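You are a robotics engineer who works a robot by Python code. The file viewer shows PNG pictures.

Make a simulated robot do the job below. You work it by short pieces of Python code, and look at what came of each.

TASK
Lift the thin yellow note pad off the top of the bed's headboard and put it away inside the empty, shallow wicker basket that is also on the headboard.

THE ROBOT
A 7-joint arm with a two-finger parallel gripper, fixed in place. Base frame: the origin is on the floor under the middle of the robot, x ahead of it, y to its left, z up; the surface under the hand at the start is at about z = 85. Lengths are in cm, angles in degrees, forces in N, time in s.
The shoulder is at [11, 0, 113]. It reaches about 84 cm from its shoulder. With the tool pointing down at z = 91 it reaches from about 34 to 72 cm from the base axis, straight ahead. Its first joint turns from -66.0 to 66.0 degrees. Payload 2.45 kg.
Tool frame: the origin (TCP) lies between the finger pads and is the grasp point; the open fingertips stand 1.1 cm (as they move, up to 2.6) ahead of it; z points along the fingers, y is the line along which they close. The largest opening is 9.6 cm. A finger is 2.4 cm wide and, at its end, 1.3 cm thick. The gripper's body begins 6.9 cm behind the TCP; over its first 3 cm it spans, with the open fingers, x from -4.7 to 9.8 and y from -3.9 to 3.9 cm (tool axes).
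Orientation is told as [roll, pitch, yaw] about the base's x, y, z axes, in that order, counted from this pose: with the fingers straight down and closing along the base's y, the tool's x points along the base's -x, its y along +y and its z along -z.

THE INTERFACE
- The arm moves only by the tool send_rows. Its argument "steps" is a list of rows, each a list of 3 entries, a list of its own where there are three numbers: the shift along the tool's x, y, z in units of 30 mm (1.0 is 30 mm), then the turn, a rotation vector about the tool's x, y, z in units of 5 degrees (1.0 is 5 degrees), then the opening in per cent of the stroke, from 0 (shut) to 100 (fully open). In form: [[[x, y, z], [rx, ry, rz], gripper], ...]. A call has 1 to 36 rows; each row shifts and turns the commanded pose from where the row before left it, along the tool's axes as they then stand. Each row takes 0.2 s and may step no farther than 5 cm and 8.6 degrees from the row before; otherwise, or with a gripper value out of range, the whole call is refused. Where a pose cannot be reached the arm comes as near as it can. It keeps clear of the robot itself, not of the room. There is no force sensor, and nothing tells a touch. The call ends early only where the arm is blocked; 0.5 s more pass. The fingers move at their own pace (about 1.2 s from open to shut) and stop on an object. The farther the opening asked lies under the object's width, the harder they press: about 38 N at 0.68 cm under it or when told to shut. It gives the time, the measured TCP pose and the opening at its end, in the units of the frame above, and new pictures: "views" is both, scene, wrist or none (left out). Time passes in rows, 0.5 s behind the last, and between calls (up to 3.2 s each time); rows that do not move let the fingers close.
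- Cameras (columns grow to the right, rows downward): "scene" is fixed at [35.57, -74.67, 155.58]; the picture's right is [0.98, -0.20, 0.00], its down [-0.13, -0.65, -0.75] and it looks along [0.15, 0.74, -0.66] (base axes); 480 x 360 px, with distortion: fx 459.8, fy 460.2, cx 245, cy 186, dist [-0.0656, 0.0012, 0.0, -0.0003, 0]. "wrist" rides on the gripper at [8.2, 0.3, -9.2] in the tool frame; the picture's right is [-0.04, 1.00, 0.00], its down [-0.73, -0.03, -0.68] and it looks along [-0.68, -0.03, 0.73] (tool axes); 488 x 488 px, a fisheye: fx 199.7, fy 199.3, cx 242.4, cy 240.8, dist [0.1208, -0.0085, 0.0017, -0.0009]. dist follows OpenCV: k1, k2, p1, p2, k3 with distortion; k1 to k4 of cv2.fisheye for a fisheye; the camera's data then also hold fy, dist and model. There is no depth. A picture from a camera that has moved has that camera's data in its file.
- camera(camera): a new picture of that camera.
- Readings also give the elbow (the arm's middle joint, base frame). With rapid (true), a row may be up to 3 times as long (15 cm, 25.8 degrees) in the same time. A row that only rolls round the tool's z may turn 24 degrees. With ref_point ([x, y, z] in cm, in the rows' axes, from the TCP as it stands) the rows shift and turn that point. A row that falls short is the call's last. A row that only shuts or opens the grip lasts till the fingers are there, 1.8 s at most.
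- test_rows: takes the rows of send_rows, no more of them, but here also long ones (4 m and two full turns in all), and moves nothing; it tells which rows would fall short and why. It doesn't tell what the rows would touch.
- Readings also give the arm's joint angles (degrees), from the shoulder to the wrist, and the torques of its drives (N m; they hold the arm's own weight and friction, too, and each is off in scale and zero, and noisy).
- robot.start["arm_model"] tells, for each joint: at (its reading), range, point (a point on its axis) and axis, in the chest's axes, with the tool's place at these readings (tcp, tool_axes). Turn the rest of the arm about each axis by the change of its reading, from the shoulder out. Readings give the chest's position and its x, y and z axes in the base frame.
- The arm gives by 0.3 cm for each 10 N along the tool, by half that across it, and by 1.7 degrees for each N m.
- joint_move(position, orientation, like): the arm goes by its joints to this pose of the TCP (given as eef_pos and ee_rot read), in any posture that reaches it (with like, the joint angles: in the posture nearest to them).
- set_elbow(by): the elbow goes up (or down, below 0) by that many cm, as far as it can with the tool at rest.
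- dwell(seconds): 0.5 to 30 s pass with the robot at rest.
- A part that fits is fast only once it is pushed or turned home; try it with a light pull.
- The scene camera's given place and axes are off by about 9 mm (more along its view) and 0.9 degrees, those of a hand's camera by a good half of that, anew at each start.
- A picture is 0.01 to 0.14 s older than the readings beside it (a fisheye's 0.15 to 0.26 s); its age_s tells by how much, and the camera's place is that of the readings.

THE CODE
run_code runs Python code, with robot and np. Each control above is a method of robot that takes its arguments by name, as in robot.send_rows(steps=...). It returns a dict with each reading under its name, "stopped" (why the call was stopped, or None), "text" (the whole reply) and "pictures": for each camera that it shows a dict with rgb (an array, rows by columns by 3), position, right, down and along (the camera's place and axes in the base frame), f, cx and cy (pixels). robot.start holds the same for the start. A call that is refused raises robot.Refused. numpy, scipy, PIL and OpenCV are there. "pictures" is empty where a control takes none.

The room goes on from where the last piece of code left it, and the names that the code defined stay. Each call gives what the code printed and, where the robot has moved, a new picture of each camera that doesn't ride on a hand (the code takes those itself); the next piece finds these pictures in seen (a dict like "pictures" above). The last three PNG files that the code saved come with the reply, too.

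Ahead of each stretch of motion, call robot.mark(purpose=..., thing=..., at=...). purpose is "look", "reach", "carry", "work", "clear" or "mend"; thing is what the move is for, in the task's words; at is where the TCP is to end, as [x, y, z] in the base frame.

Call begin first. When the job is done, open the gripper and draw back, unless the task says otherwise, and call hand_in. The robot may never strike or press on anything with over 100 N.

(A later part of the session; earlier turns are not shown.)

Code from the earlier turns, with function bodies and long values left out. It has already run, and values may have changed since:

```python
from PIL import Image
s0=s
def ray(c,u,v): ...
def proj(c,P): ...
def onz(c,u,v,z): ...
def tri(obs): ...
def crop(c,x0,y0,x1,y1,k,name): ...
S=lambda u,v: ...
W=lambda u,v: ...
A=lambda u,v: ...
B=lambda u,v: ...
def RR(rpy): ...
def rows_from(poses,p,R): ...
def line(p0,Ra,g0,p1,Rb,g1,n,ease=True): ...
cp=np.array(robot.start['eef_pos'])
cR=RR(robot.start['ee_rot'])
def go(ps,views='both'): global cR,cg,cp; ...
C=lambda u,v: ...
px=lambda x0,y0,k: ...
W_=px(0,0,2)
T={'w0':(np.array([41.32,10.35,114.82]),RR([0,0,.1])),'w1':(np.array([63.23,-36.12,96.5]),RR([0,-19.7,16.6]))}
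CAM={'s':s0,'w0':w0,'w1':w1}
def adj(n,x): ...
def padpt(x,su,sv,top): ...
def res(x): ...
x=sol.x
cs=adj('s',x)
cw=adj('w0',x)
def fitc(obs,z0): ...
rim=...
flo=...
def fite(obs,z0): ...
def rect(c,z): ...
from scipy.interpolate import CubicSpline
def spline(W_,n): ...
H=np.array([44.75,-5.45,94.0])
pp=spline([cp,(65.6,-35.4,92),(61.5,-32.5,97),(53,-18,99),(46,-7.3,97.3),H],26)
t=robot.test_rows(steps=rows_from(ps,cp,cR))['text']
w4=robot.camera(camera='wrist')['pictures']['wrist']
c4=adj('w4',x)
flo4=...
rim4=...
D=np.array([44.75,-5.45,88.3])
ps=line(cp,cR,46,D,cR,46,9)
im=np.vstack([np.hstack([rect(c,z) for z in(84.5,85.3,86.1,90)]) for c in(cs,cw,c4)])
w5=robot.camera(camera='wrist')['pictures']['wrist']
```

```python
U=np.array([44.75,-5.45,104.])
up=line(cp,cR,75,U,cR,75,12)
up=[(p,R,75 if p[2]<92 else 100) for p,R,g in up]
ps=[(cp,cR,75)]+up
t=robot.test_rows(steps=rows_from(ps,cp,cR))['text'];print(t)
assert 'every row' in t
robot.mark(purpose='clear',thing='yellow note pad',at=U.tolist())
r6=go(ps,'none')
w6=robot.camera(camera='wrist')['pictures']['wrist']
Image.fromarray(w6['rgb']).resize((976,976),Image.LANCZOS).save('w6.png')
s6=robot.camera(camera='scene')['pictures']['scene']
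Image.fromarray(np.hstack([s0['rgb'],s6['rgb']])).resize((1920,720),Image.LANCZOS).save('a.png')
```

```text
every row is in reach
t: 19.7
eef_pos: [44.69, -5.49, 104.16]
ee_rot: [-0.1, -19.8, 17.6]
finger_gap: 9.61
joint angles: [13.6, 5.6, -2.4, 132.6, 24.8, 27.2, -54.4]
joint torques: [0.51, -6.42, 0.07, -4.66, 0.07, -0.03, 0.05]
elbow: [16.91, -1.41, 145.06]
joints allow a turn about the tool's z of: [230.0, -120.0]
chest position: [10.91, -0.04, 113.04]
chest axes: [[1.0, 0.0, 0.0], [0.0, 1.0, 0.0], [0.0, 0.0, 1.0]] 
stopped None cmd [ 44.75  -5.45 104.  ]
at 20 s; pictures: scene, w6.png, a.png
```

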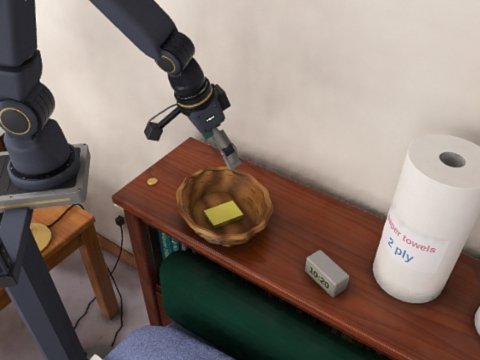

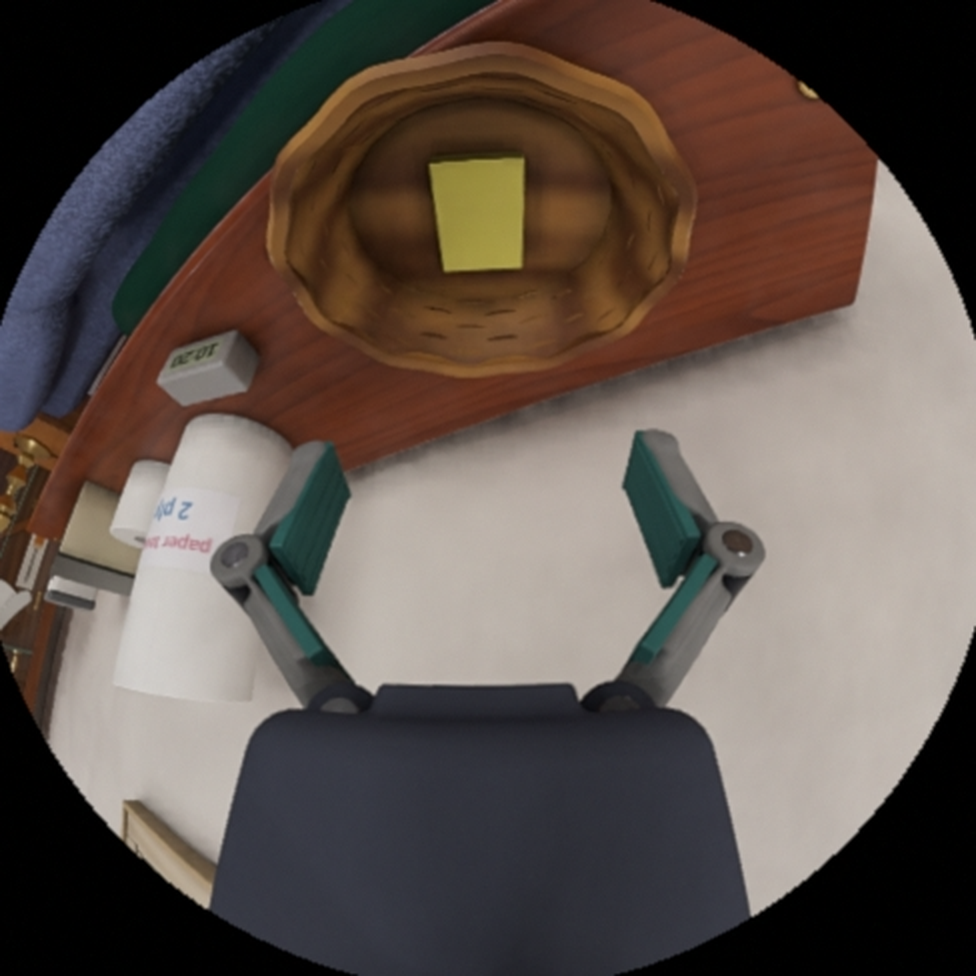

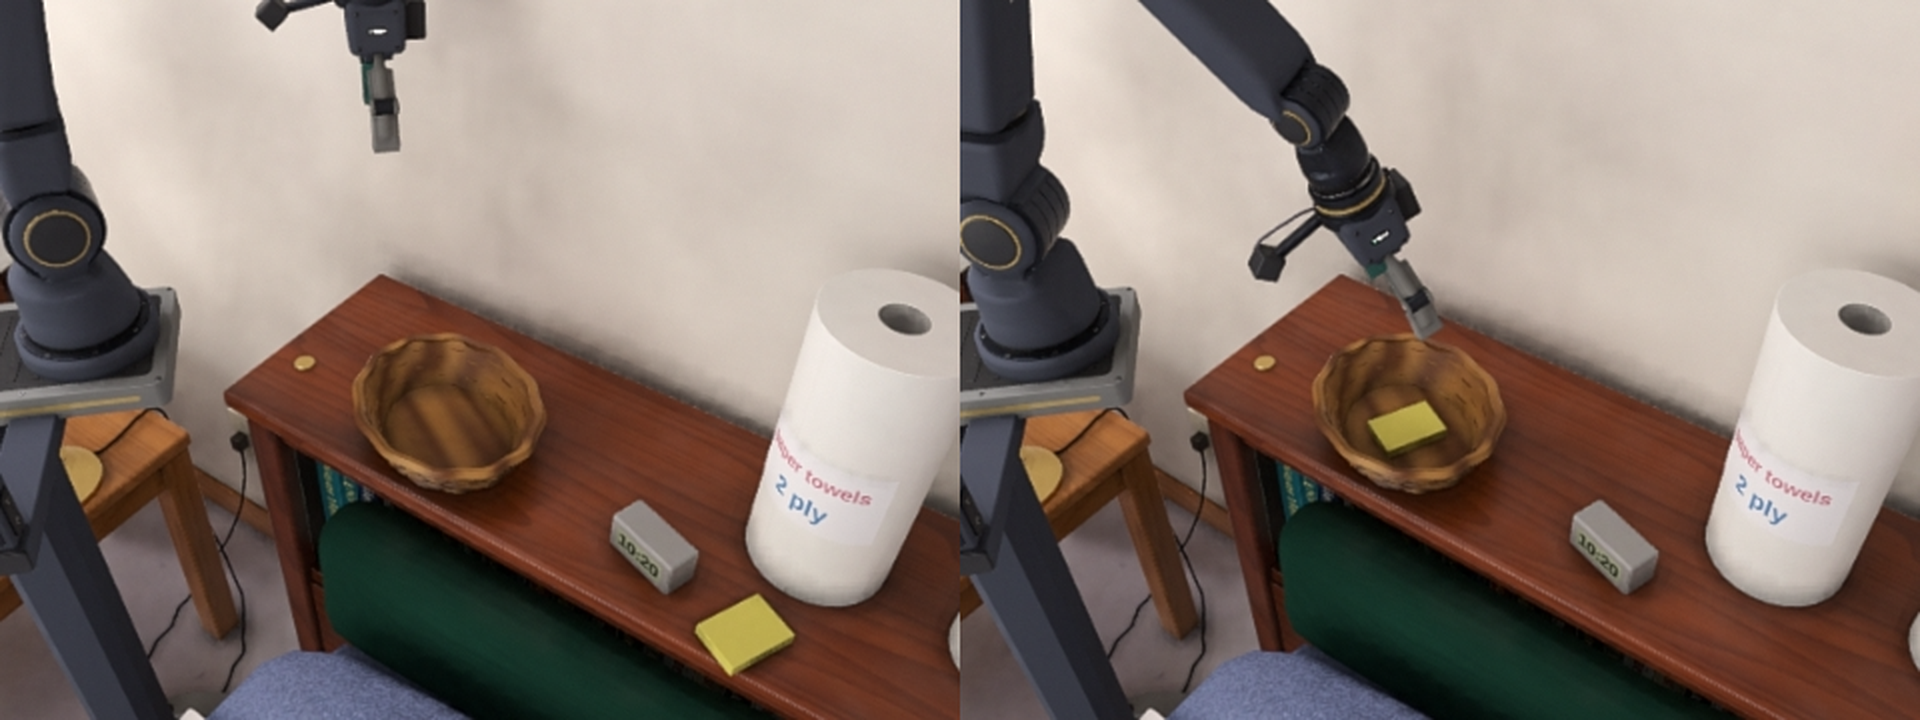

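Request:
hand_in()

```text
Handed in.
```

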